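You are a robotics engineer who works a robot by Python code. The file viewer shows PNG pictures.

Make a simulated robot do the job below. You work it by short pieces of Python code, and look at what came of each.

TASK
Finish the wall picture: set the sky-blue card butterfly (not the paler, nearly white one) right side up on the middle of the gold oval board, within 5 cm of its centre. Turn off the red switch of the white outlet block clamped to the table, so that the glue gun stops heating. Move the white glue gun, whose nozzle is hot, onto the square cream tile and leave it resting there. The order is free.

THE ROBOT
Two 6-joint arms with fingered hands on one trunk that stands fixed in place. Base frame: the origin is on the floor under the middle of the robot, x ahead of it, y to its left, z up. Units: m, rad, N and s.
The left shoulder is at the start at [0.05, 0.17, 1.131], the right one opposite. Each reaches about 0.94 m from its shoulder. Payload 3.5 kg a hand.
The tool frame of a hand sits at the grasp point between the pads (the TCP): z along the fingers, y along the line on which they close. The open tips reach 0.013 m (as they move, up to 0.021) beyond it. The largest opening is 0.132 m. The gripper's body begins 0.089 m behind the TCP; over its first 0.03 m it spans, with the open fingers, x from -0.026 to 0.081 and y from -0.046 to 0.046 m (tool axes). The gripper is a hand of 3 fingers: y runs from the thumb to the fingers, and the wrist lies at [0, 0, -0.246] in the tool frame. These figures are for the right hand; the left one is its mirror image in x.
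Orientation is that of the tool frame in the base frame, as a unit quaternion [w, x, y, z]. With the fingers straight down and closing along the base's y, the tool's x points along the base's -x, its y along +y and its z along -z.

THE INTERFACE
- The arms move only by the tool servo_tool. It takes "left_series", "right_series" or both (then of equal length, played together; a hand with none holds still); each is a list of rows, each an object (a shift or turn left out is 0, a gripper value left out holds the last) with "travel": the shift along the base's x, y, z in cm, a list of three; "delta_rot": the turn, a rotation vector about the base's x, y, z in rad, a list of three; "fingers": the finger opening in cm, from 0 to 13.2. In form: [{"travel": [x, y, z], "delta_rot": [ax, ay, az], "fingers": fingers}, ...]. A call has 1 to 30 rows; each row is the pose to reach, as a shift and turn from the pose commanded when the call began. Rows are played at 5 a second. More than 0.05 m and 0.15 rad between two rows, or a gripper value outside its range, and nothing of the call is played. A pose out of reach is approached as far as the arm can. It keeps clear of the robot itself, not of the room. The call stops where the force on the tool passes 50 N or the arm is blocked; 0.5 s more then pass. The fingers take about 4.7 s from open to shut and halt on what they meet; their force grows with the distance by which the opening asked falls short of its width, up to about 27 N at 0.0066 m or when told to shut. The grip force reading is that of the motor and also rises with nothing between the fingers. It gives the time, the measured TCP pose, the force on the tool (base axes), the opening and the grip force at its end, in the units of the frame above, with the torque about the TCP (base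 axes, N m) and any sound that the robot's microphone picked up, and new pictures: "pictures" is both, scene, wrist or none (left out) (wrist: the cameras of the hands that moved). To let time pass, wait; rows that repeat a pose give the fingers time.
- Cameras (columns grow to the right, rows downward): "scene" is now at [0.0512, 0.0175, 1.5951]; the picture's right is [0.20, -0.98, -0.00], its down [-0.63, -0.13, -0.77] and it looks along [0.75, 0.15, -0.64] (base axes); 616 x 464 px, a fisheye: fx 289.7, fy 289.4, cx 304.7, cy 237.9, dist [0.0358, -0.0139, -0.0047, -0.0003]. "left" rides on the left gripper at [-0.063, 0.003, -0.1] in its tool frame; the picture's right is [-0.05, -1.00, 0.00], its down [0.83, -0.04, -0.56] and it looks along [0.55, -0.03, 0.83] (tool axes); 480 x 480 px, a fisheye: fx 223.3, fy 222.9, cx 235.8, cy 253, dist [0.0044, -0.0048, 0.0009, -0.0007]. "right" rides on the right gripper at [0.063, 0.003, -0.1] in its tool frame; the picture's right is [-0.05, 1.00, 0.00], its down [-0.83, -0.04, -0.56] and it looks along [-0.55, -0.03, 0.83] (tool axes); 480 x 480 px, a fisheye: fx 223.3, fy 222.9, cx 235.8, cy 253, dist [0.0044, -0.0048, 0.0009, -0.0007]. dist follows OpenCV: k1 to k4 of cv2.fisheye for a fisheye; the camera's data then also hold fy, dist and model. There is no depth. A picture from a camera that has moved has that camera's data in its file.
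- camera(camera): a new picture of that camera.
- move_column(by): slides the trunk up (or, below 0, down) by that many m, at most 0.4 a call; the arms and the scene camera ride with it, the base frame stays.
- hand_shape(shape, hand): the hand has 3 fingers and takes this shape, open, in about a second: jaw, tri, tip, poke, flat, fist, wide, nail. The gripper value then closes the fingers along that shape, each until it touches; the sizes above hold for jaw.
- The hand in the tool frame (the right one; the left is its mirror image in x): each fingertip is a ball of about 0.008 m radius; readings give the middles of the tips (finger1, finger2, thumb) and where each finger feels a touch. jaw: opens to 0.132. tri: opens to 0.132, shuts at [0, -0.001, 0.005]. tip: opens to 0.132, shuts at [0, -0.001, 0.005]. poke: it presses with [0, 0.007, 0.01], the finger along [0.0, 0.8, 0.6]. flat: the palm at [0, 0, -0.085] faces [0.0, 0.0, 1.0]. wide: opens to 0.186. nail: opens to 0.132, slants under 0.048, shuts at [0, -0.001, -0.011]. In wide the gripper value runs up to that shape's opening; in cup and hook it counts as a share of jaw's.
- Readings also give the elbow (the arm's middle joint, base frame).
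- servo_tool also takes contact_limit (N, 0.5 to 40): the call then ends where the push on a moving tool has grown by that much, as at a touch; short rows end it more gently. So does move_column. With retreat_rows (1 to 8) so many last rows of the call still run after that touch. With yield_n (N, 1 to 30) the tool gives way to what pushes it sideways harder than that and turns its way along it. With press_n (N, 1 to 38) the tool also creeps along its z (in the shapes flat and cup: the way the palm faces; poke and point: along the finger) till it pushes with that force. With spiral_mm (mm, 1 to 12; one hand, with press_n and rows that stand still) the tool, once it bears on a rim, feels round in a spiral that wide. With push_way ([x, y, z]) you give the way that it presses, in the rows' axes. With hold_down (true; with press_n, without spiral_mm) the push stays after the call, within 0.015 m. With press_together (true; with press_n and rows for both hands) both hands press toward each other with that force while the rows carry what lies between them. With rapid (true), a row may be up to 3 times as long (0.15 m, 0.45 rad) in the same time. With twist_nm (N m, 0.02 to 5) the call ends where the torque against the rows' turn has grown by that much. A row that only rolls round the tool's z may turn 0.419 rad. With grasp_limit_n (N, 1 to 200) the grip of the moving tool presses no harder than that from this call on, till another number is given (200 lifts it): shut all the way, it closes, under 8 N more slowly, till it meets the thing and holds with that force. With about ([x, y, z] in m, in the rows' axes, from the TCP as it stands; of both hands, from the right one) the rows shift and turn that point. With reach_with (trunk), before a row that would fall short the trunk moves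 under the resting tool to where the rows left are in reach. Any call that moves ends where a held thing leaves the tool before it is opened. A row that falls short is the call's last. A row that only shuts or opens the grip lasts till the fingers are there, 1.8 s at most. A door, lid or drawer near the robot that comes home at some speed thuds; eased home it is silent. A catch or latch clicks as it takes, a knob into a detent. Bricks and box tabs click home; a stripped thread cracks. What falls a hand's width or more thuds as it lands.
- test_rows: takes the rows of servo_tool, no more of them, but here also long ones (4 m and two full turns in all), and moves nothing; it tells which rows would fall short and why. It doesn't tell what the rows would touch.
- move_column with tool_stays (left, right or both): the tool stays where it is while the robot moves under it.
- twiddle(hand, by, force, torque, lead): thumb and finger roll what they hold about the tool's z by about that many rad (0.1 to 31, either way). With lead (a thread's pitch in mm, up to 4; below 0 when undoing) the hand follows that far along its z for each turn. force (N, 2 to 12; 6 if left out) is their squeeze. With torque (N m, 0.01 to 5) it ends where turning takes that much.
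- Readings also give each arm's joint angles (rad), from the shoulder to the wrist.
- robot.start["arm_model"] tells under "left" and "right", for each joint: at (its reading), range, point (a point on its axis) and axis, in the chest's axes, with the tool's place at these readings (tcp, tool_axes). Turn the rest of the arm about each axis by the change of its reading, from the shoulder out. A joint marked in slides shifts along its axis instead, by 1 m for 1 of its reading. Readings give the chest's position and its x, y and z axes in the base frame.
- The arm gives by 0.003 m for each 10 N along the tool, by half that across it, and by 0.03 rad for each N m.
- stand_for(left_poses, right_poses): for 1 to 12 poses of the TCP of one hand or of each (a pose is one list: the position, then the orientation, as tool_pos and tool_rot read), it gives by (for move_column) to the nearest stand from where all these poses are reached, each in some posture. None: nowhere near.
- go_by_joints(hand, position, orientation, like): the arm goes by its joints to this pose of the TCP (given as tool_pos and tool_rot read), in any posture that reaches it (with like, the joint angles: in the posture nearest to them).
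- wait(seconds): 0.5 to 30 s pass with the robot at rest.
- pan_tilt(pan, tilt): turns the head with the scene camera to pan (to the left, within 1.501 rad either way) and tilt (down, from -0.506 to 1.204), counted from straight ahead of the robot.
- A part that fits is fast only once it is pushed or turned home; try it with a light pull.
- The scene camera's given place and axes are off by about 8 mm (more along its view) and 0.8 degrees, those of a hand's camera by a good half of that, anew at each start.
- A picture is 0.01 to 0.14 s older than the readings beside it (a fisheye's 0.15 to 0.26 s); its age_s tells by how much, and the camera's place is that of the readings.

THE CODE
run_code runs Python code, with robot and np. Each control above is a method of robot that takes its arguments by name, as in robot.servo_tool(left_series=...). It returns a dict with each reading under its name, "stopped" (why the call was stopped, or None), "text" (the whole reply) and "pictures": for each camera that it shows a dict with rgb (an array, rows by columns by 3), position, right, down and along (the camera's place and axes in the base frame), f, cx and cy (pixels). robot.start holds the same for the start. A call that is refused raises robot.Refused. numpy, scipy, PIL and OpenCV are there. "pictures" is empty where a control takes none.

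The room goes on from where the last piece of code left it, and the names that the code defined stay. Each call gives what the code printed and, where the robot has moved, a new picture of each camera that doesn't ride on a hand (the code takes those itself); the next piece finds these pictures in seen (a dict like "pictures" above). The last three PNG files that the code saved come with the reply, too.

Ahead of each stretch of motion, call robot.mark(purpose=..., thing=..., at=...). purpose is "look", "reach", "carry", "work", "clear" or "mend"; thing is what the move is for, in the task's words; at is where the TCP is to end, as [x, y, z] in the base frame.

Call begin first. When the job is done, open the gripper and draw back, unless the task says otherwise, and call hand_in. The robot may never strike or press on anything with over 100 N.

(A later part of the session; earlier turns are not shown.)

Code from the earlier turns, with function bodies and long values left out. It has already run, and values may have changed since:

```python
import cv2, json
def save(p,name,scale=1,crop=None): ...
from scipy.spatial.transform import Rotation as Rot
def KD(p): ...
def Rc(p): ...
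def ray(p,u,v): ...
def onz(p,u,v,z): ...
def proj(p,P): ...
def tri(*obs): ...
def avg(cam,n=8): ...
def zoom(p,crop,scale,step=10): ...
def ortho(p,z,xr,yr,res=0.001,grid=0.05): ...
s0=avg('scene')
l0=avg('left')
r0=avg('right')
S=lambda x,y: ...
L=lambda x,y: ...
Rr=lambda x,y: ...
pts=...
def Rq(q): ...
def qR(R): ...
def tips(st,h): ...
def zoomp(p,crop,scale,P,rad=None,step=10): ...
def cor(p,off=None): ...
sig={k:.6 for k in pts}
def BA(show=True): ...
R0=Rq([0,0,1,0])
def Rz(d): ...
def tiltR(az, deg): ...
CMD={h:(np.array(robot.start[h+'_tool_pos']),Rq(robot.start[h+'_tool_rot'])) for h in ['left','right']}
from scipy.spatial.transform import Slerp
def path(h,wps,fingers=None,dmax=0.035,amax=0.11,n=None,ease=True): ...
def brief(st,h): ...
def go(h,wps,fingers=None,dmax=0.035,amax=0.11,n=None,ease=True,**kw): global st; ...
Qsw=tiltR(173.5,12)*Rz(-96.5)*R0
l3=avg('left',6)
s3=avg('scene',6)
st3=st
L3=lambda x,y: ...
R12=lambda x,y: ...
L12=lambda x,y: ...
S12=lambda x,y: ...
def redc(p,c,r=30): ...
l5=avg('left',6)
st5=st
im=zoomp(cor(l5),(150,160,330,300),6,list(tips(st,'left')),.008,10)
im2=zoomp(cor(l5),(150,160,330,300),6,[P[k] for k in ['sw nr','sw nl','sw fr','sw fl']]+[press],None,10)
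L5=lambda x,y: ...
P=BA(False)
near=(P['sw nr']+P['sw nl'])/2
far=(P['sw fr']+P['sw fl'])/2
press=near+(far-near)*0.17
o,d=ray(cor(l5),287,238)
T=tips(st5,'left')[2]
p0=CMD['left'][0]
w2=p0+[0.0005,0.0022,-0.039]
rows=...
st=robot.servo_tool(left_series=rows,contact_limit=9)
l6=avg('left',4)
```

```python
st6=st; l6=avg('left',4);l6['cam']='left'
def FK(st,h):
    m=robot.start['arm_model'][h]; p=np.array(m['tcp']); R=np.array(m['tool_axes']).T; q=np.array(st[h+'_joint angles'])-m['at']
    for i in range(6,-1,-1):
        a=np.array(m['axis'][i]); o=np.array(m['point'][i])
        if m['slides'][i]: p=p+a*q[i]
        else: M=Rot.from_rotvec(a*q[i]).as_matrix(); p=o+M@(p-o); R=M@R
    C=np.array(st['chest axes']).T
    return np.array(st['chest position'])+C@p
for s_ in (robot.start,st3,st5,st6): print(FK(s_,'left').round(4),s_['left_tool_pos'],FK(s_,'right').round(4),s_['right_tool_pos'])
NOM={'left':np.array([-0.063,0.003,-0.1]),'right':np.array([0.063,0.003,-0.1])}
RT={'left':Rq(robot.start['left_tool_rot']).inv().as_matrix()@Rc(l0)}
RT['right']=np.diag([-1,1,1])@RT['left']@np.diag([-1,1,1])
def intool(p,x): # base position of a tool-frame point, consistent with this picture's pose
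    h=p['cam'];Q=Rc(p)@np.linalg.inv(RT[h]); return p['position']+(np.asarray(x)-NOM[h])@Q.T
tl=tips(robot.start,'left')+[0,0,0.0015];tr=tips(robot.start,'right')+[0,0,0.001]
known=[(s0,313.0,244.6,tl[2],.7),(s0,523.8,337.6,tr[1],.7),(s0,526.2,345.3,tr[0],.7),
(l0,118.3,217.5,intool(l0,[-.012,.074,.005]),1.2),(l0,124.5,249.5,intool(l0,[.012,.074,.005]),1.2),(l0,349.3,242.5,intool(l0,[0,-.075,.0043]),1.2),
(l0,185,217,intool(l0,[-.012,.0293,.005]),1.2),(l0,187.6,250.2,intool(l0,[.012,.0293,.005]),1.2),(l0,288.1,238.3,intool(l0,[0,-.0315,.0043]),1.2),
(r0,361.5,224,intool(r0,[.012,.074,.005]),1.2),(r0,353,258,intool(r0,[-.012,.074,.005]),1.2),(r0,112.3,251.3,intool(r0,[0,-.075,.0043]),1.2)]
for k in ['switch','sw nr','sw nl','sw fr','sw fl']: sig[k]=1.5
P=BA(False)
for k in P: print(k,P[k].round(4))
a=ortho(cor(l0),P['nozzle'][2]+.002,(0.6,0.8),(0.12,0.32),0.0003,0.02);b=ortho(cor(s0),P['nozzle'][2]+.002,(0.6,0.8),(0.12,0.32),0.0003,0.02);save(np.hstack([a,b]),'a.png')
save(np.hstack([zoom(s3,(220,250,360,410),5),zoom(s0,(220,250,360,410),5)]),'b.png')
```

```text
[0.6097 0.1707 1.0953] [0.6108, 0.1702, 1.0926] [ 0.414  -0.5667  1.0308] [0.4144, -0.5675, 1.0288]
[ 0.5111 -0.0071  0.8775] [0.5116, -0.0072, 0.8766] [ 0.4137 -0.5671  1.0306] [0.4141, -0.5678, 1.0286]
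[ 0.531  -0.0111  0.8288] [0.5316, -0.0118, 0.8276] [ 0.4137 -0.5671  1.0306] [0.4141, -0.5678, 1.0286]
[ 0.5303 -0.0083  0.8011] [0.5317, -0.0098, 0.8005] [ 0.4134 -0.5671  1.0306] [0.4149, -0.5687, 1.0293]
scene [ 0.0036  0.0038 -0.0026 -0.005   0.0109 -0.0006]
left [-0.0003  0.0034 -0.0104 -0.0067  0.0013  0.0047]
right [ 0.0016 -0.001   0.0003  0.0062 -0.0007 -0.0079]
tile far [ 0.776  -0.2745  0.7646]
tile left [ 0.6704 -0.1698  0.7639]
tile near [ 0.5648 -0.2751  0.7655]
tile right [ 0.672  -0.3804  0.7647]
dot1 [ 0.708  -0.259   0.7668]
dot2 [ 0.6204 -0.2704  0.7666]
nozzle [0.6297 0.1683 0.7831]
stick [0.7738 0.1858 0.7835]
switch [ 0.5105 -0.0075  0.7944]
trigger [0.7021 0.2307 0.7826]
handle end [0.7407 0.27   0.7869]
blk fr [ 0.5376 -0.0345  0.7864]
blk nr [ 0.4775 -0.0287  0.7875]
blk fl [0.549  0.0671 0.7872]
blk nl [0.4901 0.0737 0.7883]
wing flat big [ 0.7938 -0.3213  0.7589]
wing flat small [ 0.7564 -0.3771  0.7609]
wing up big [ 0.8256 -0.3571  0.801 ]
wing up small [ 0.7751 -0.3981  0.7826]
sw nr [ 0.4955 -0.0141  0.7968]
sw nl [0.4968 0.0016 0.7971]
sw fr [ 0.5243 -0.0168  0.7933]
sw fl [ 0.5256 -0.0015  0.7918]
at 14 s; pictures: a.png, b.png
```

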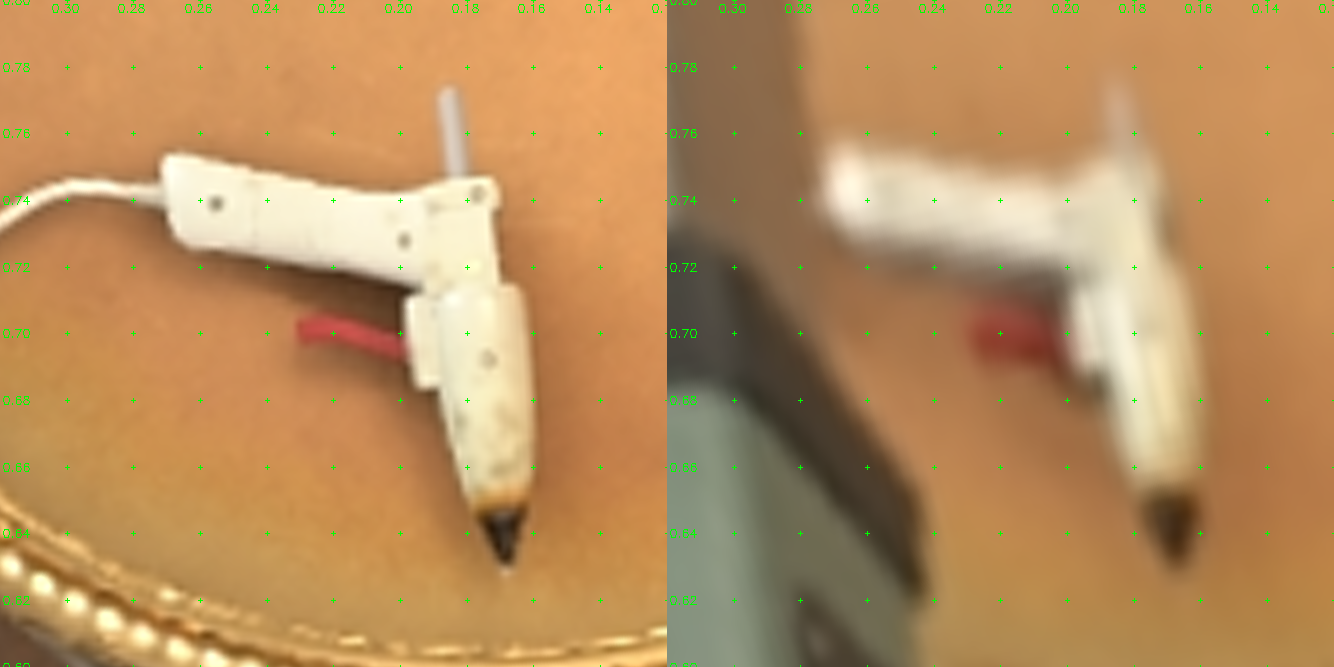

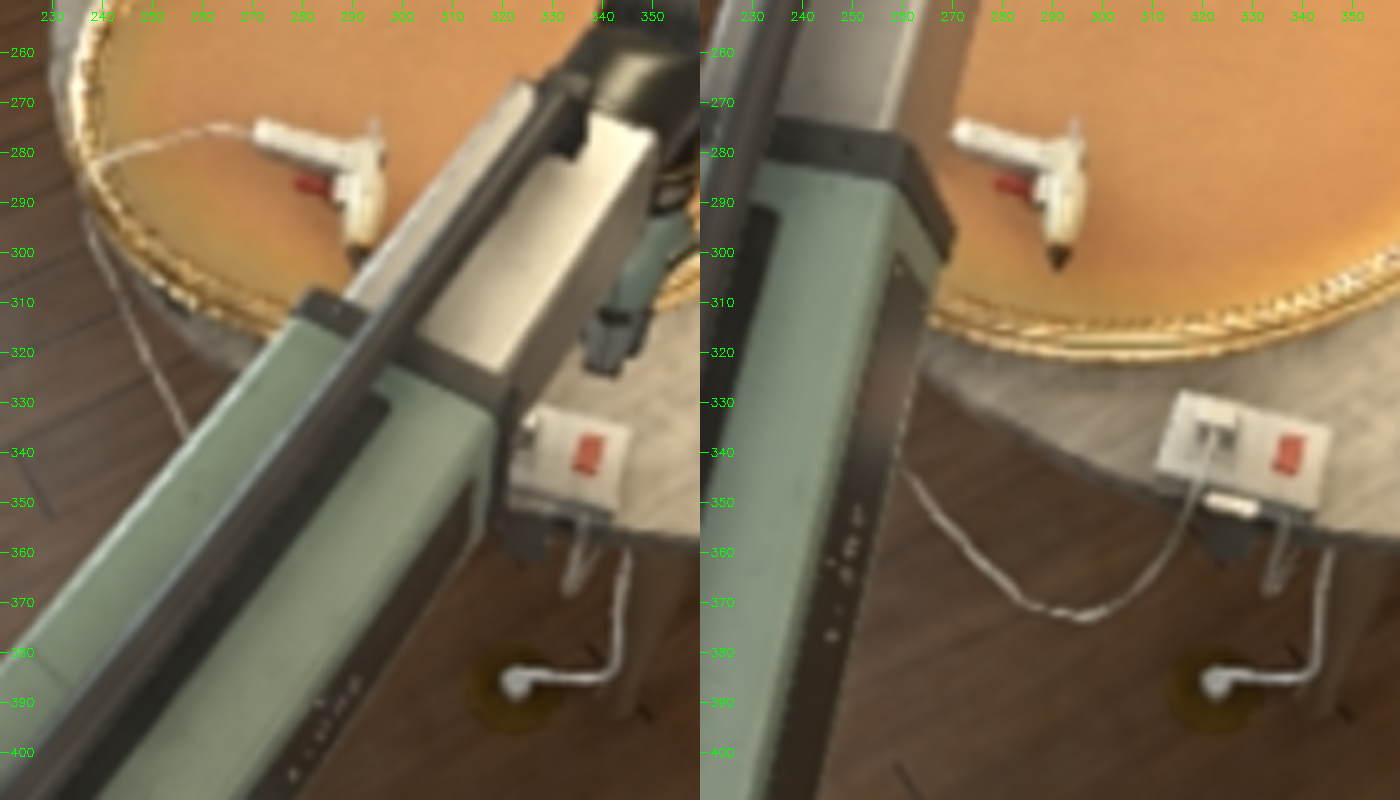

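```python
tile=np.mean([P[k] for k in ['tile far','tile left','tile near','tile right']],0); print(tile)
gun=np.array([[0.6297,0.1683],[0.7738,0.1858],[0.754,0.269],[0.726,0.265],[0.746,0.171],[0.714,0.163],[0.68,0.159]])
G=np.array([0.7360,0.240,0.783])
for a in (45,50,55,60,65):
    g=Rz(a-45).apply(np.c_[gun-G[:2],np.zeros(len(gun))])[:,:2]; c=(g.max(0)+g.min(0))/2
    print(a,(g.max(0)-g.min(0)).round(3),(tile-Rz(45).apply([*c,0])).round(4))
Qg=tiltR(-9,6)*tiltR(-99,14)*Rz(-99)*R0
pg=G-Qg.apply([0,-0.001,0.005]); print(pg,Qg.as_matrix().round(3))
Qp=Rz(60)*Qg; pp=np.array([0.66,-0.24,0.78])+Rz(60).apply(pg-G)
for p_,Q_ in [(pg,Qg),(pp,Qp)]:
    w=p_+Q_.apply([0,0,-.246]);print(w,np.linalg.norm(w-[0.05,0.17,1.131]))
hov=pg-Qg.apply([0,0,0.06])
wps=[([0.533,-0.009,0.85],Qsw),([0.60,0.07,0.895],Slerp([0,1],Rot.concatenate([Qsw,Qg]))(0.35)),(hov,Qg)]
print(robot.test_rows(left_series=path('left',wps+[(pg,Qg)]))['text'])
print(robot.test_rows(left_series=path('left',wps+[(pp+[0,0,.08],Qp),(pp,Qp)]))['text'])
```

```text
[ 0.67082019 -0.27493832  0.76467001]
45 [0.144 0.11 ] [ 0.6767 -0.2323  0.7647]
50 [0.142 0.116] [ 0.6716 -0.2352  0.7647]
55 [0.139 0.121] [ 0.6665 -0.2384  0.7647]
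60 [0.135 0.129] [ 0.66   -0.2404  0.7647]
65 [0.129 0.137] [ 0.6535 -0.2425  0.7647]
[0.73667063 0.24111847 0.78792943] [[ 0.177  0.982  0.062]
 [ 0.954 -0.156 -0.255]
 [-0.241  0.105 -0.965]]
[0.72133747 0.30380162 1.02531459] 0.6926516292885051
[ 0.59741491 -0.22079731  1.02231459] 0.6813208761985745
every row is in reach
left fingertips at the last pose, as now bent (base frame): [[0.764, 0.224, 0.787], [0.769, 0.247, 0.781], [0.706, 0.245, 0.777]]
every row is in reach
left fingertips at the last pose, as now bent (base frame): [[0.688, -0.224, 0.784], [0.671, -0.208, 0.778], [0.641, -0.264, 0.774]]
at 14 s; pictures: scene
```

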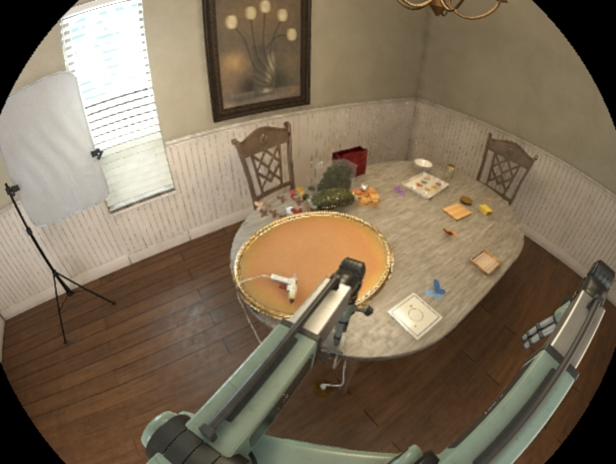

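```python
Qg=tiltR(-9,5)*tiltR(-99,12)*Rz(-99)*R0
pg=G-Qg.apply([0,-0.001,0.005]); hov=pg-Qg.apply([0,0,0.06])
CMD['left']=(np.array([0.5320,-0.0097,0.7995]),Qsw)
wps=[([0.535,-0.009,0.85],Qsw),([0.60,0.06,0.89],Slerp([0,1],Rot.concatenate([Qsw,Qg]))(0.35)),(hov,Qg)]
robot.mark(purpose='reach',thing='white glue gun',at=hov.tolist())
go('left',wps,fingers=4.5,dmax=0.03);print(hov)
```

```text
t 18.1 stopped: None
  left_tool_pos [0.7321, 0.2548, 0.8445]
  left_tool_rot [0.099, 0.758, 0.643, -0.052]
  left_contact_force [0.1, -0.4, 0.1]
  left_ft_torque [0.03, -0.06, -0.01]
  left_grip_width 0.0448
  left_gripper_force 0.1
  left_shape jaw
  left_fingertips [[-0.0118, 0.0296, 0.0047], [0.0121, 0.0289, 0.0048], [-0.0006, -0.0309, 0.0047]]
  left_joint angles [0.204, 1.504, 0.0, 0.267, 0.223, -1.503, -0.382]
  left_elbow [0.6245, 0.2863, 1.0934]
  left joints allow a turn about the tool's z of [2.618, -3.316]
  chest [0.0, 0.0001, 1.1313]
[0.73362492 0.25405889 0.84642481]
at 18 s; pictures: scene
```

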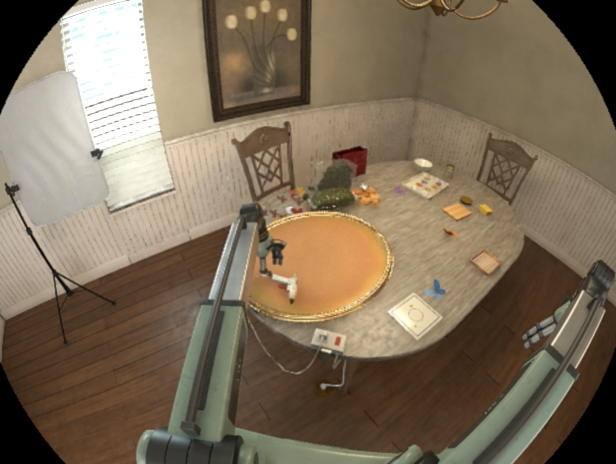

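```python
l7=avg('left',6);l7['cam']='left';st7=st;s7=avg('scene',6);s7['cam']='scene'
save(zoomp(cor(l7),(150,90,400,290),5,[P[k] for k in ['nozzle','stick','trigger','handle end']]+[G]),'l.png')
save(zoom(l0,(170,60,270,155),10),'a.png')
r7=avg('right',6);r7['cam']='right'
save(np.hstack([zoom(r0,(440,200,480,300),9),zoom(r7,(440,200,480,300),9)]),'c.png')
```

```text
at 18 s; pictures: l.png, a.png, c.png
```

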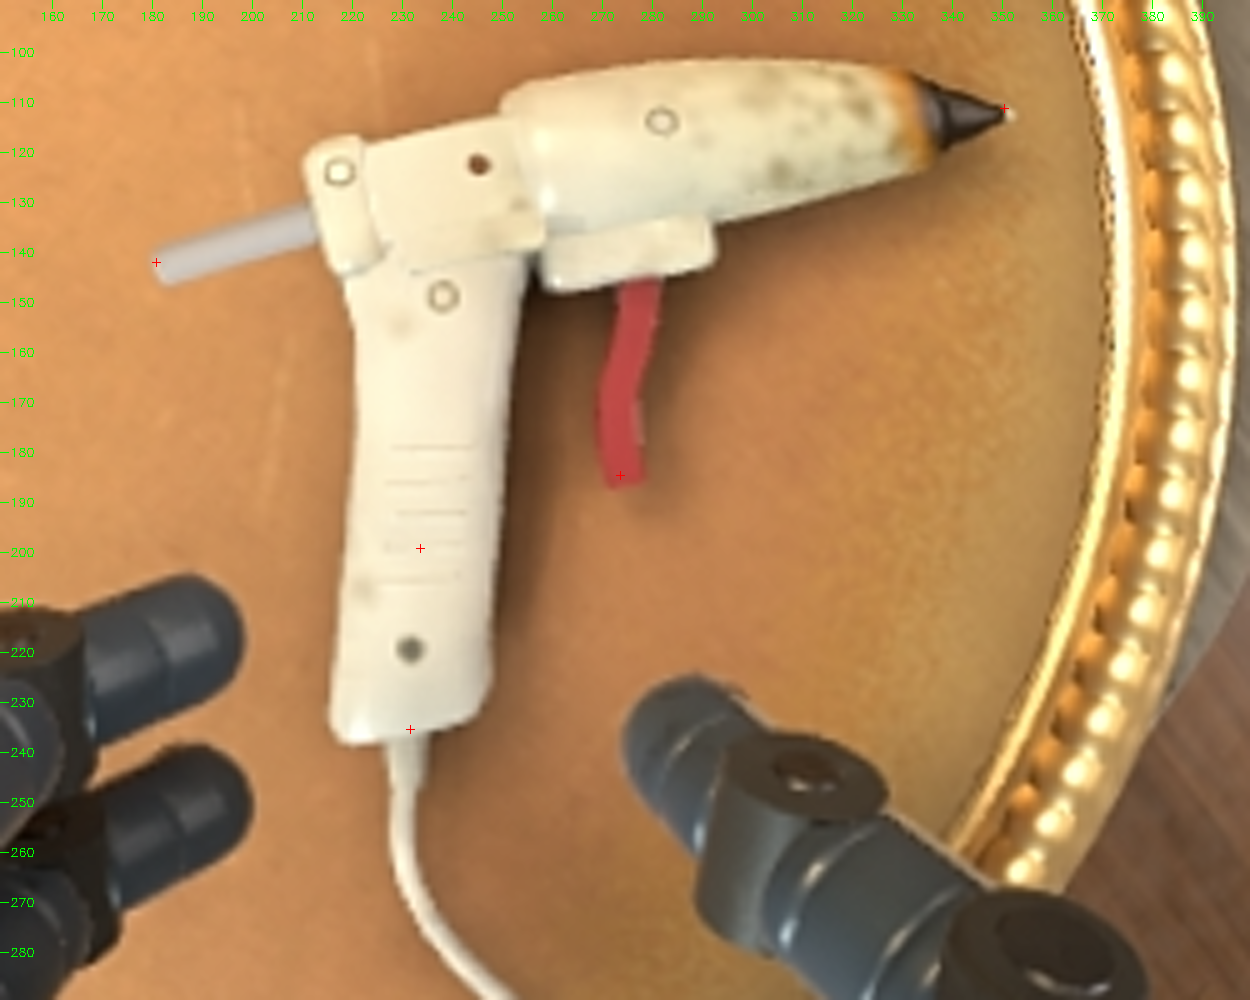

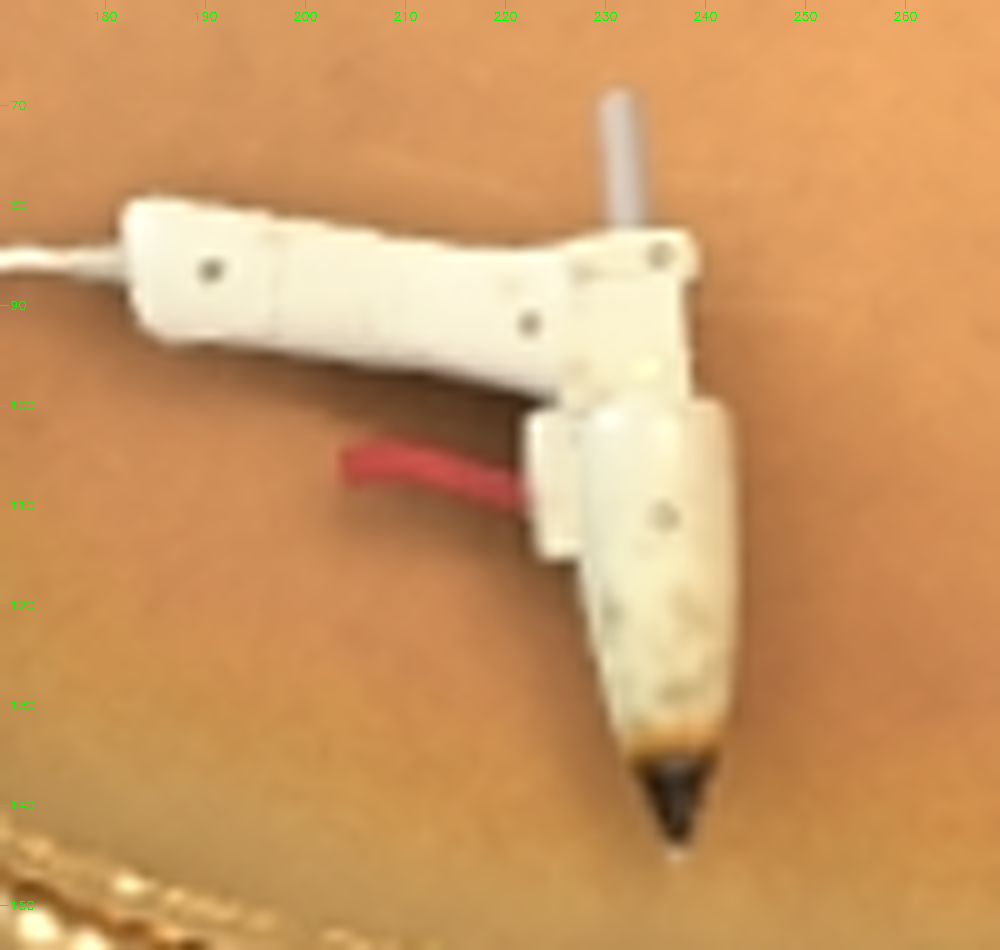

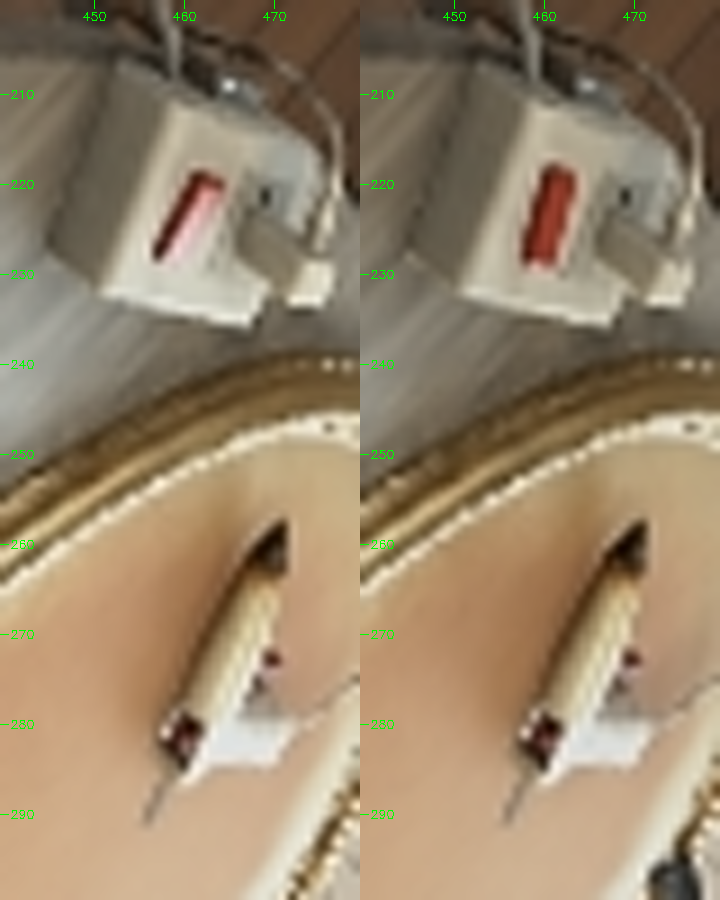

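```python
L7=lambda x,y:(l7,150+x/5-.5,90+y/5-.5)
L10=lambda x,y:(l0,170+x/10-.5,60+y/10-.5)
pts['scr1']=[L7(411,649),L10(211,270)];pts['scr2']=[L7(442,297),L10(529,323)];pts['scr3']=[L7(339,172),L10(659,256)];pts['scr4']=[L7(661,122),L10(664,516)]
pts['nozzle'].append(L7(1008,114));pts['stick'].append(L7(158,267));pts['trigger'].append(L7(625,484))
pts['cordout']=[L7(405,738),L10(124,260)]
P=BA(False)
for k in ['nozzle','stick','trigger','scr1','scr2','scr3','scr4','cordout','tile far','tile near','switch','wing flat big']: print(k,P[k].round(4),[np.round(proj(cor(p),P[k])-[u,v],1).tolist() for p,u,v in pts[k]])
for z in (0.783,0.786):
    print([onz(cor(l7),*L7(x,y)[1:],z).round(4) for x,y in [(347,548),(499,548),(356,400),(509,400),(335,680),(493,680)]])
print(intool(l7,[0,0,0]),FK(st,'left'),st['left_tool_pos'],CMD['left'][0])
# board surface height by texture match
def gray(p,z,xr,yr,res):
    xs=np.arange(xr[1],xr[0],-res); ys=np.arange(yr[1],yr[0],-res)
    X,Y=np.meshgrid(xs,ys,indexing='ij'); uv=proj(cor(p),np.stack([X,Y,np.full_like(X,z)],-1)).astype(np.float32)
    g=cv2.remap(p['rgb'].astype(np.float32).mean(2),uv[...,0],uv[...,1],cv2.INTER_CUBIC)
    g=cv2.GaussianBlur(g,None,1.2)-cv2.GaussianBlur(g,None,4); g=g[8:-8,8:-8]; return (g-g.mean())/g.std()
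for xr,yr in [((.755,.83),(.11,.175)),((.63,.69),(.2,.26))]:
    print([(round(z,3),round(float((gray(l0,z,xr,yr,.001)*gray(l7,z,xr,yr,.001)).mean()),2)) for z in np.arange(.76,.786,.002)])
```

```text
scene [ 0.0045  0.0037 -0.0032 -0.005   0.0095 -0.0004]
left [-0.0002  0.0034 -0.0104 -0.0066  0.0007  0.0029]
right [ 0.0016 -0.001   0.0003  0.0063 -0.0008 -0.0082]
nozzle [0.6294 0.1689 0.7832] [[-0.5, 0.4], [0.1, 0.0], [0.4, 0.2], [-0.1, -0.0]]
stick [0.7741 0.1865 0.783 ] [[-0.2, 0.5], [0.0, -0.0], [-0.0, 0.5], [0.0, -0.0]]
trigger [0.7017 0.2318 0.7829] [[-0.2, -0.1], [-0.3, 0.2], [-0.1, -0.2]]
scr1 [0.7391 0.2559 0.787 ] [[0.0, -0.1], [-0.1, -0.1]]
scr2 [0.7278 0.1993 0.7895] [[0.0, 0.0], [0.0, -0.1]]
scr3 [0.741  0.1776 0.7926] [[0.1, 0.0], [0.0, -0.2]]
scr4 [0.6919 0.1745 0.794 ] [[-0.1, -0.0], [-0.1, 0.1]]
cordout [0.7421 0.2718 0.7857] [[0.0, -0.0], [-0.0, -0.1]]
tile far [ 0.7767 -0.2743  0.7635] [[0.1, -0.1], [-0.1, 0.0]]
tile near [ 0.5653 -0.275   0.7644] [[-0.1, 0.1], [0.1, -0.0]]
switch [ 0.5105 -0.0073  0.7939] [[0.3, -0.1], [0.1, 0.1], [-0.5, -0.3], [-0.6, 0.7], [0.4, -0.3]]
wing flat big [ 0.7945 -0.3209  0.758 ] [[-0.1, -0.4], [-0.8, 0.6], [-0.3, 0.5]]
[array([0.7483, 0.2385, 0.783 ]), array([0.7232, 0.241 , 0.783 ]), array([0.7438, 0.2141, 0.783 ]), array([0.7192, 0.2167, 0.783 ]), array([0.7533, 0.2611, 0.783 ]), array([0.7263, 0.2635, 0.783 ])]
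[array([0.7478, 0.2381, 0.786 ]), array([0.7231, 0.2406, 0.786 ]), array([0.7434, 0.2141, 0.786 ]), array([0.7192, 0.2167, 0.786 ]), array([0.7527, 0.2603, 0.786 ]), array([0.7262, 0.2627, 0.786 ])]
[0.73158091 0.25541609 0.84531923] [0.73269084 0.25641075 0.84568815] [0.7321, 0.2548, 0.8445] [0.73362492 0.25405889 0.84642481]
[(np.float64(0.76), 0.48), (np.float64(0.762), 0.63), (np.float64(0.764), 0.76), (np.float64(0.766), 0.84), (np.float64(0.768), 0.86), (np.float64(0.77), 0.82), (np.float64(0.772), 0.71), (np.float64(0.774), 0.56), (np.float64(0.776), 0.39), (np.float64(0.778), 0.23), (np.float64(0.78), 0.09), (np.float64(0.782), 0.0), (np.float64(0.784), -0.04), (np.float64(0.786), -0.06)]
[(np.float64(0.76), 0.83), (np.float64(0.762), 0.88), (np.float64(0.764), 0.91), (np.float64(0.766), 0.92), (np.float64(0.768), 0.91), (np.float64(0.77), 0.86), (np.float64(0.772), 0.8), (np.float64(0.774), 0.72), (np.float64(0.776), 0.65), (np.float64(0.778), 0.58), (np.float64(0.78), 0.52), (np.float64(0.782), 0.47), (np.float64(0.784), 0.44), (np.float64(0.786), 0.42)]
at 18 s; pictures: none, as the robot has not moved
```

```python
G=np.array([0.7357,0.240,0.782]); pg=G-Qg.apply([0,-0.001,0.005])+[0.0015,-0.001,0.001]
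robot.mark(purpose='reach',thing='white glue gun',at=pg.tolist())
go('left',[(pg,Qg)],fingers=4.5,n=9,contact_limit=5)
print(tips(st,'left'))
if not st['stopped']:
    st=robot.servo_tool(left_series=[{'fingers':0}]); brief(st,'left')
l8=avg('left',3);l8['cam']='left';save(l8,'l.png',2)
```

```text
t 21.1 stopped: None
  left_tool_pos [0.7375, 0.2396, 0.7876]
  left_tool_rot [0.099, 0.758, 0.643, -0.051]
  left_contact_force [-0.1, 0.8, 1.3]
  left_ft_torque [-0.02, 0.04, -0.03]
  left_grip_width 0.0447
  left_gripper_force 0.1
  left_shape jaw
  left_fingertips [[-0.0118, 0.0296, 0.0047], [0.0121, 0.0289, 0.0048], [-0.0006, -0.0309, 0.0047]]
  left_touch [None, None, [0.0045, -0.034, 0.0146]]
  left_joint angles [0.18, 1.422, 0.0, 0.274, 0.225, -1.417, -0.379]
  left_elbow [0.6299, 0.2761, 1.0422]
  left joints allow a turn about the tool's z of [2.618, -3.316]
  chest [0.0, -0.0, 1.1313]
[[0.76489013 0.22265416 0.78793027]
 [0.76822706 0.24578682 0.78288499]
 [0.70721359 0.2427622  0.78052935]]
t 23.1 stopped: None
  left_tool_pos [0.7386, 0.2392, 0.7862]
  left_tool_rot [0.099, 0.758, 0.643, -0.051]
  left_contact_force [-1.1, -0.2, 1.1]
  left_mean force [-0.11, -0.03, 0.23]
  left_ft_torque [0.02, -0.02, -0.01]
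  left_grip_width 0.0206
  left_gripper_force 26.9
  left_shape jaw
  left_fingertips [[-0.0114, 0.0194, 0.0041], [0.0121, 0.0195, 0.0051], [0.0007, -0.0174, 0.0026]]
  left_touch [[-0.0112, 0.0129, 0.0045], [0.012, 0.0148, 0.0048], [0.0, -0.0106, 0.0037]]
  left_joint angles [0.18, 1.421, 0.0, 0.274, 0.225, -1.415, -0.379]
  left_elbow [0.6273, 0.2792, 1.0415]
  right_mean force [-0.03, -0.01, -0.18]
  left joints allow a turn about the tool's z of [2.618, -3.316]
  chest [0.0, -0.0, 1.1313]
at 23 s; pictures: scene, l.png
```

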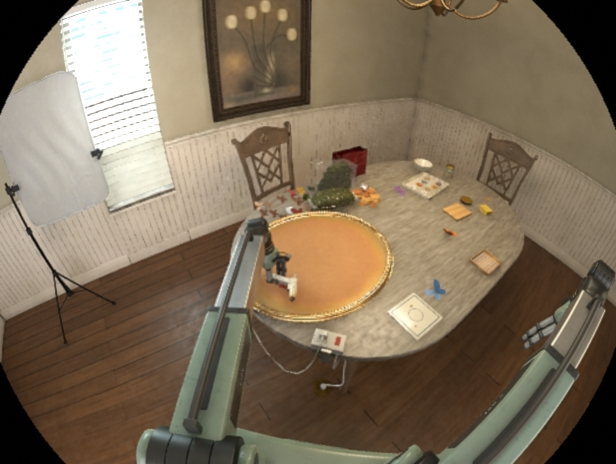

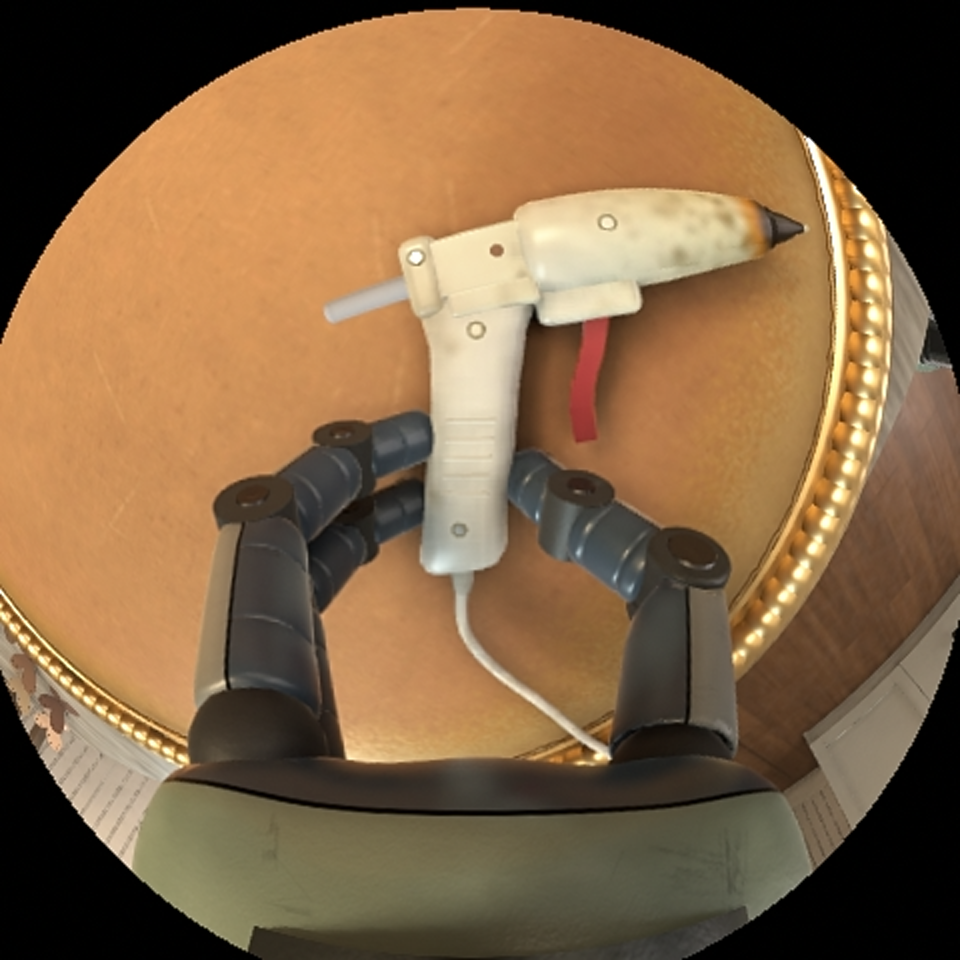

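```python
l8=avg('left',3);l8['cam']='left';st8=st
up=pg+[-0.008,-0.008,0.07]
robot.mark(purpose='carry',thing='white glue gun',at=up.tolist())
go('left',[(pg+[0,0,.025],Qg),(up,Qg)],n=8)
l9=avg('left',3);l9['cam']='left';save(np.hstack([l8['rgb'],l9['rgb']]),'l.png',1.6)
```

```text
t 25.2 stopped: None
  left_tool_pos [0.7306, 0.2332, 0.8556]
  left_tool_rot [0.099, 0.757, 0.643, -0.051]
  left_contact_force [-0.3, 1.0, -0.8]
  left_ft_torque [0.05, 0.01, 0.02]
  left_grip_width 0.0206
  left_gripper_force 27.3
  left_shape jaw
  left_fingertips [[-0.0114, 0.0194, 0.0041], [0.0121, 0.0195, 0.0051], [0.0007, -0.0174, 0.0026]]
  left_touch [[-0.0119, 0.0134, 0.0054], [0.0116, 0.0142, 0.0043], [-0.0003, -0.0113, 0.004]]
  left_joint angles [0.173, 1.52, 0.0, 0.258, 0.222, -1.51, -0.347]
  left_elbow [0.6194, 0.268, 1.1005]
  left joints allow a turn about the tool's z of [2.618, -3.316]
  chest [0.0, -0.0, 1.1313]
at 25 s; pictures: scene, l.png
```

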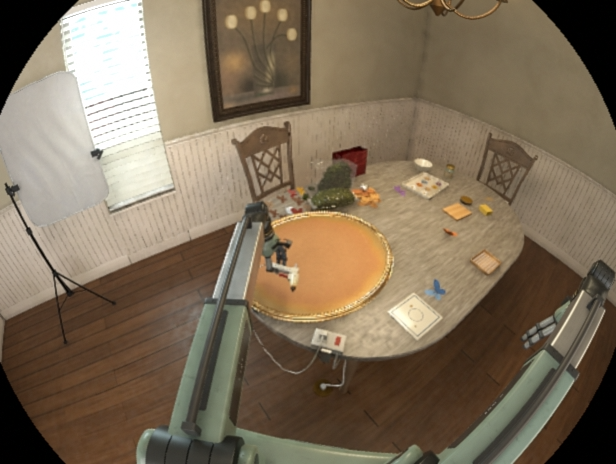

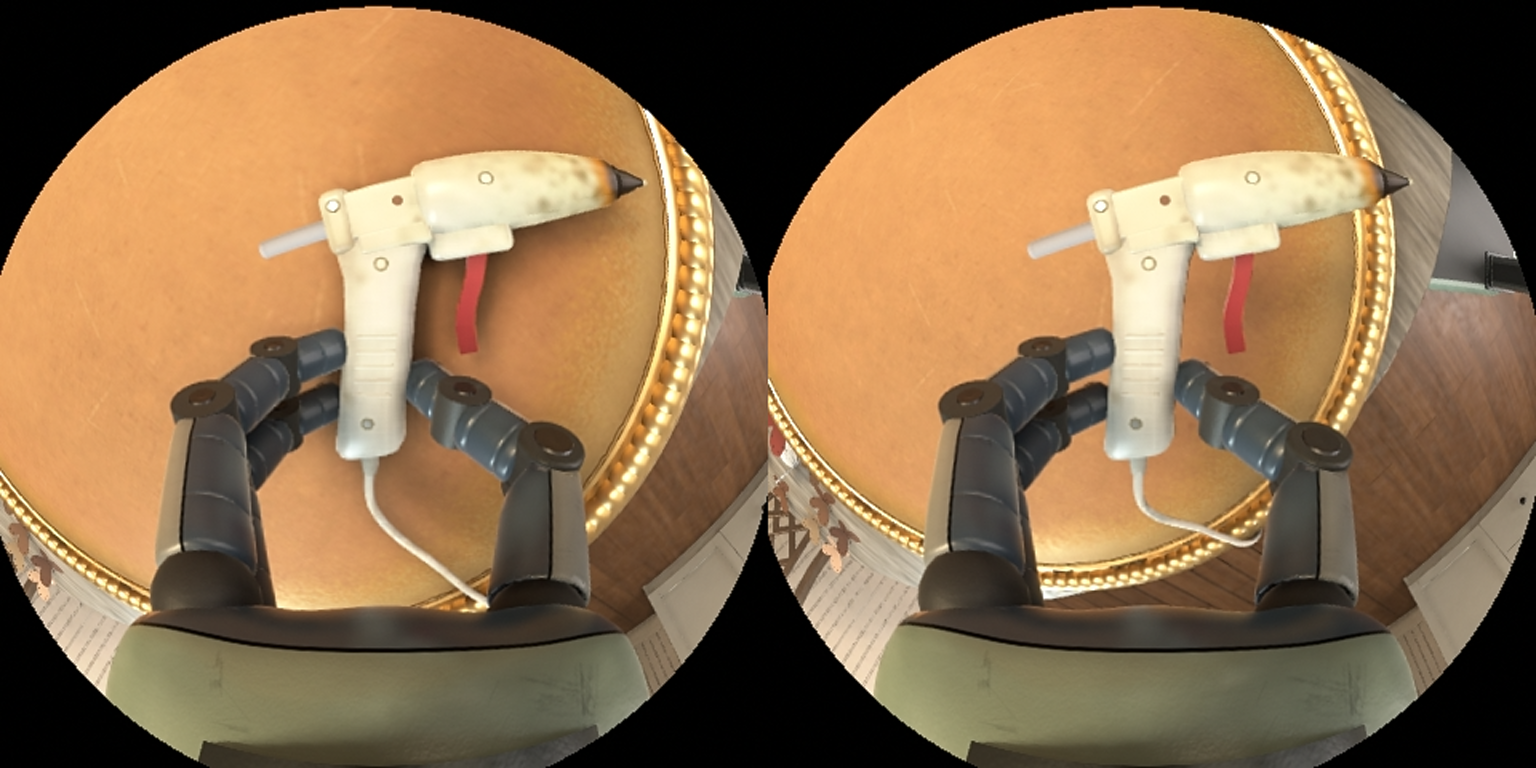

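```python
Qp=Rz(60)*Qg
h2=np.array([0.663,-0.195,0.85])
robot.mark(purpose='carry',thing='white glue gun',at=h2.tolist())
go('left',[([0.69,0.02,0.885],Rz(32)*Qg),(h2,Qp)],dmax=0.025)
```

```text
t 30.4 stopped: None
  left_tool_pos [0.6626, -0.1931, 0.8475]
  left_tool_rot [0.112, 0.337, 0.935, 0.006]
  left_contact_force [-1.2, 0.4, -1.4]
  left_ft_torque [0.03, 0.02, 0.0]
  left_grip_width 0.021
  left_gripper_force 27.6
  left_shape jaw
  left_fingertips [[-0.0121, 0.0184, 0.0046], [0.0115, 0.0181, 0.0054], [-0.0002, -0.0174, 0.0042]]
  left_touch [[-0.0108, 0.0134, 0.0055], [0.0114, 0.0136, 0.0051], [0.0004, -0.0116, 0.0042]]
  left_joint angles [-0.555, 1.508, 0.0, 0.241, -0.059, -1.288, 1.443]
  left_elbow [0.5232, -0.1237, 1.0972]
  left joints allow a turn about the tool's z of [4.363, -1.571]
  chest [-0.0001, -0.0005, 1.1313]
at 31 s; pictures: scene
```

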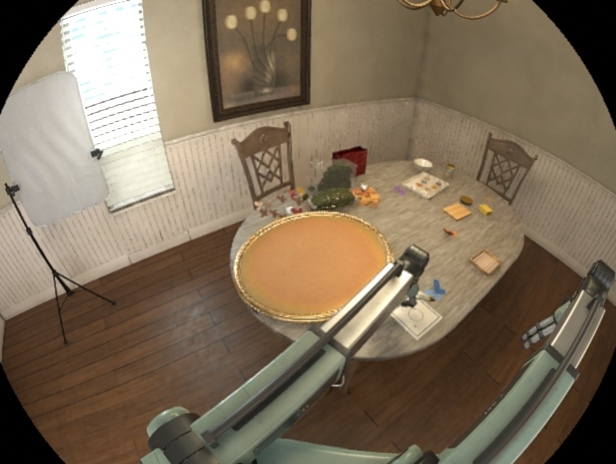

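```python
l10=avg('left',6);l10['cam']='left';st10=st;s10=avg('scene',6);s10['cam']='scene';r10=avg('right',6);r10['cam']='right'
save(zoomp(cor(l10),(0,0,480,480),2,[P[k] for k in P if k[:4] in('tile','wing')],None,40),'l.png')
save(zoom(s10,(220,200,480,420),4,20),'a.png');save(zoom(r10,(280,120,480,380),4,20),'b.png')
```

```text
at 33 s; pictures: l.png, a.png, b.png
```

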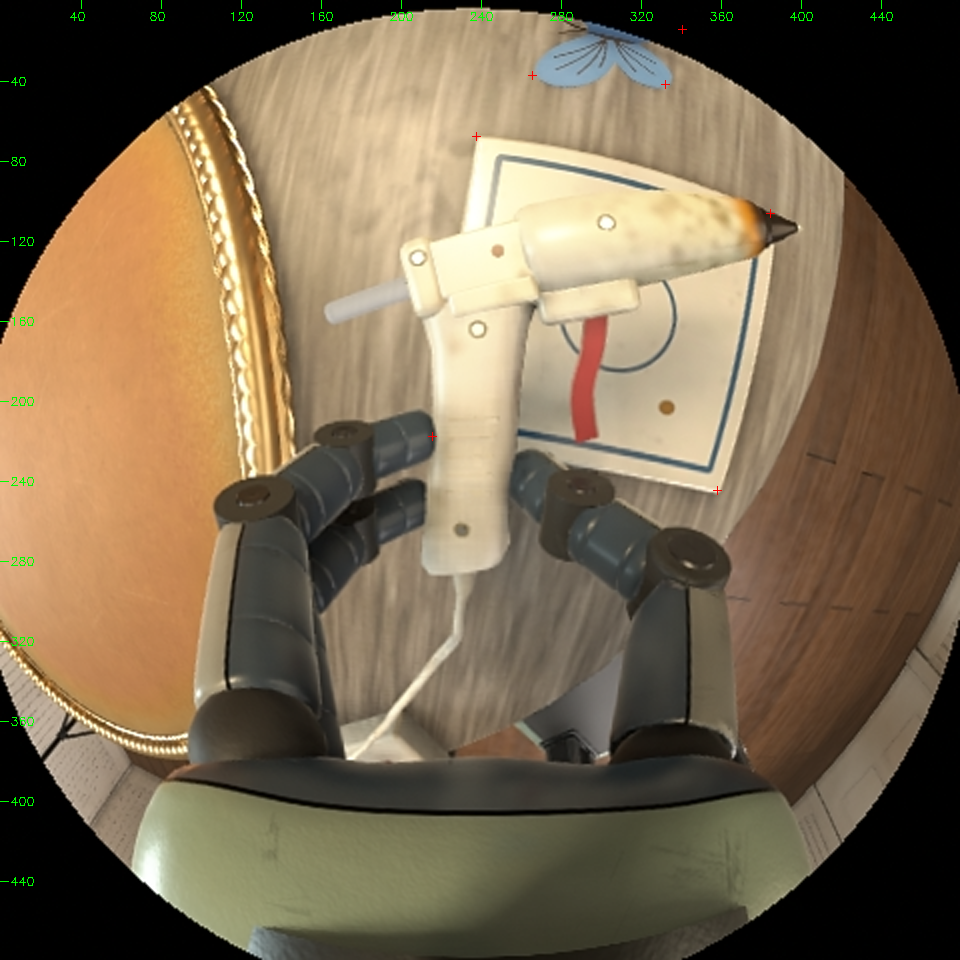

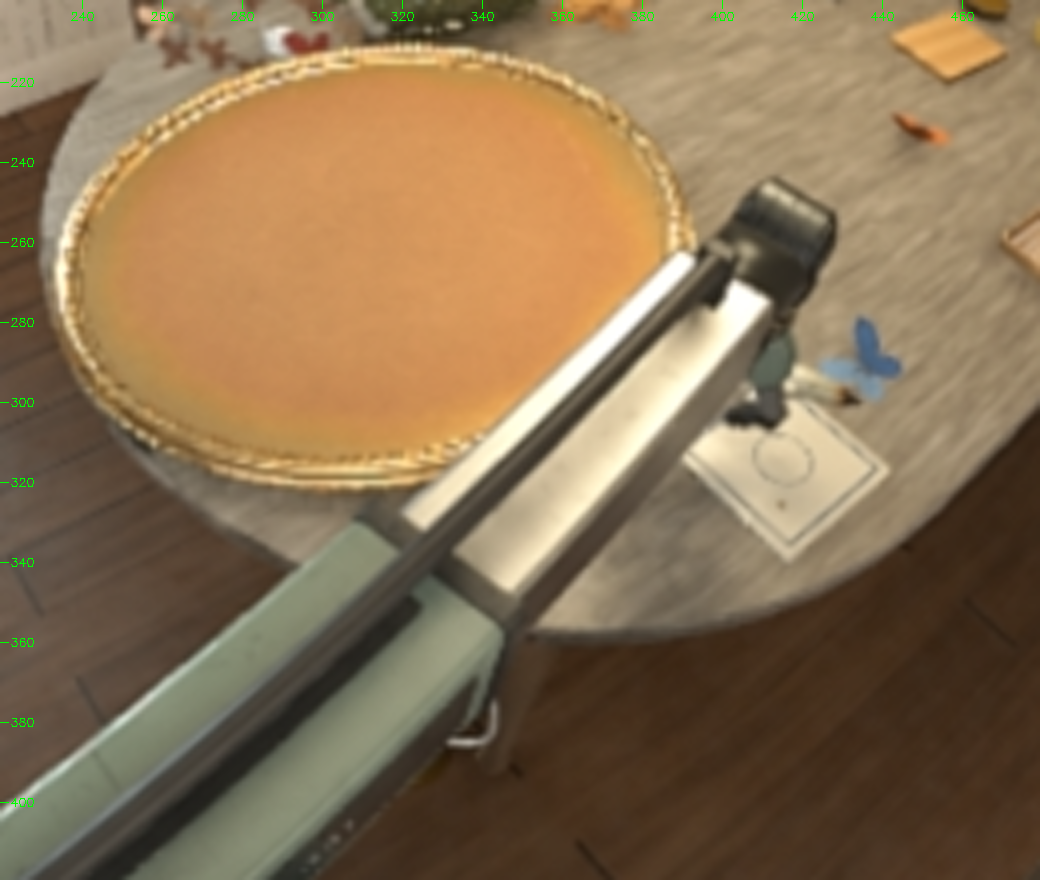

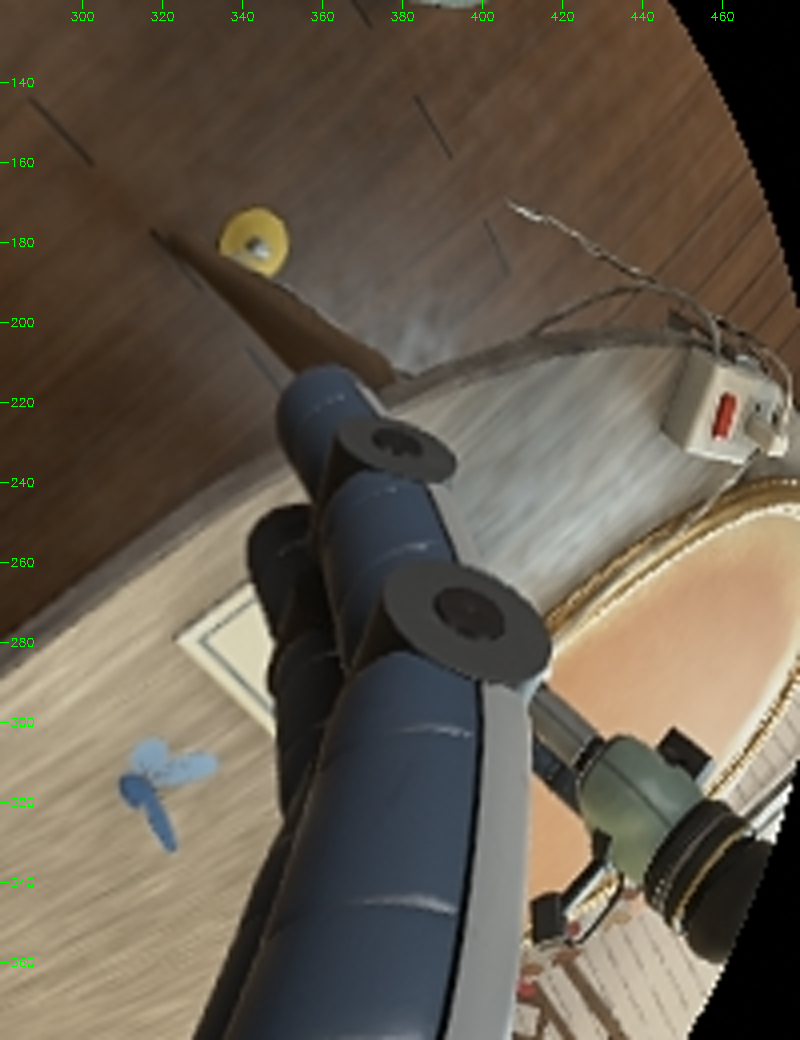

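```python
Gp=np.array([0.662,-0.2385,0.778]); pp=Gp-Qp.apply([0,-0.001,0.005])+[0.0005,-0.0015,0.002]
robot.mark(purpose='carry',thing='white glue gun',at=pp.tolist())
go('left',[(pp+[0,0.003,0.035],Qp),(pp+[0,0,0.014],Qp)],n=8)
go('left',[(pp-[0,0,0.006],Qp)],n=8,ease=False,contact_limit=3)
print(pp)
l11=avg('left',3);l11['cam']='left';save(l11,'l.png',2)
```

```text
t 34.8 stopped: None
  left_tool_pos [0.6624, -0.2402, 0.7975]
  left_tool_rot [0.112, 0.337, 0.935, 0.005]
  left_contact_force [0.1, 0.3, -0.2]
  left_ft_torque [0.05, 0.01, 0.0]
  left_grip_width 0.021
  left_gripper_force 27.3
  left_shape jaw
  left_fingertips [[-0.0121, 0.0184, 0.0046], [0.0115, 0.0181, 0.0054], [-0.0002, -0.0174, 0.0042]]
  left_touch [[-0.0108, 0.0127, 0.0046], [0.0119, 0.0143, 0.0048], [-0.0001, -0.0122, 0.0047]]
  left_joint angles [-0.611, 1.436, 0.0, 0.269, -0.073, -1.22, 1.506]
  left_elbow [0.5267, -0.1616, 1.0515]
  left joints allow a turn about the tool's z of [4.538, -1.396]
  chest [-0.0001, -0.0006, 1.1313]
t 37.1 stopped: stopped in row 8 (left hand): the force on the tool changed by as much as was asked; the commanded pose now lies on the row's line, as far along as the tool got
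  left_tool_pos [0.6622, -0.238, 0.7836]
  left_tool_rot [0.113, 0.337, 0.935, 0.005]
  left_contact_force [0.4, 0.5, 0.0]
  left_ft_torque [0.05, 0.0, -0.05]
  left_grip_width 0.0211
  left_gripper_force 26.7
  left_shape jaw
  left_fingertips [[-0.0121, 0.0184, 0.0046], [0.0115, 0.0181, 0.0054], [-0.0002, -0.0174, 0.0042]]
  left_touch [[-0.011, 0.0133, 0.0053], [0.0118, 0.0138, 0.0048], [0.0003, -0.0122, 0.0038]]
  left_joint angles [-0.611, 1.415, 0.0, 0.271, -0.073, -1.199, 1.508]
  left_elbow [0.5272, -0.1664, 1.0407]
  left joints allow a turn about the tool's z of [4.538, -1.396]
  stopped in row 8 (left hand) the force on the tool changed by as much as was asked; the commanded pose now lies on the row's line, as far along as the tool got
  chest [-0.0002, -0.0006, 1.1312]
[ 0.66205079 -0.23890286  0.78495928]
at 37 s; pictures: scene, l.png
```

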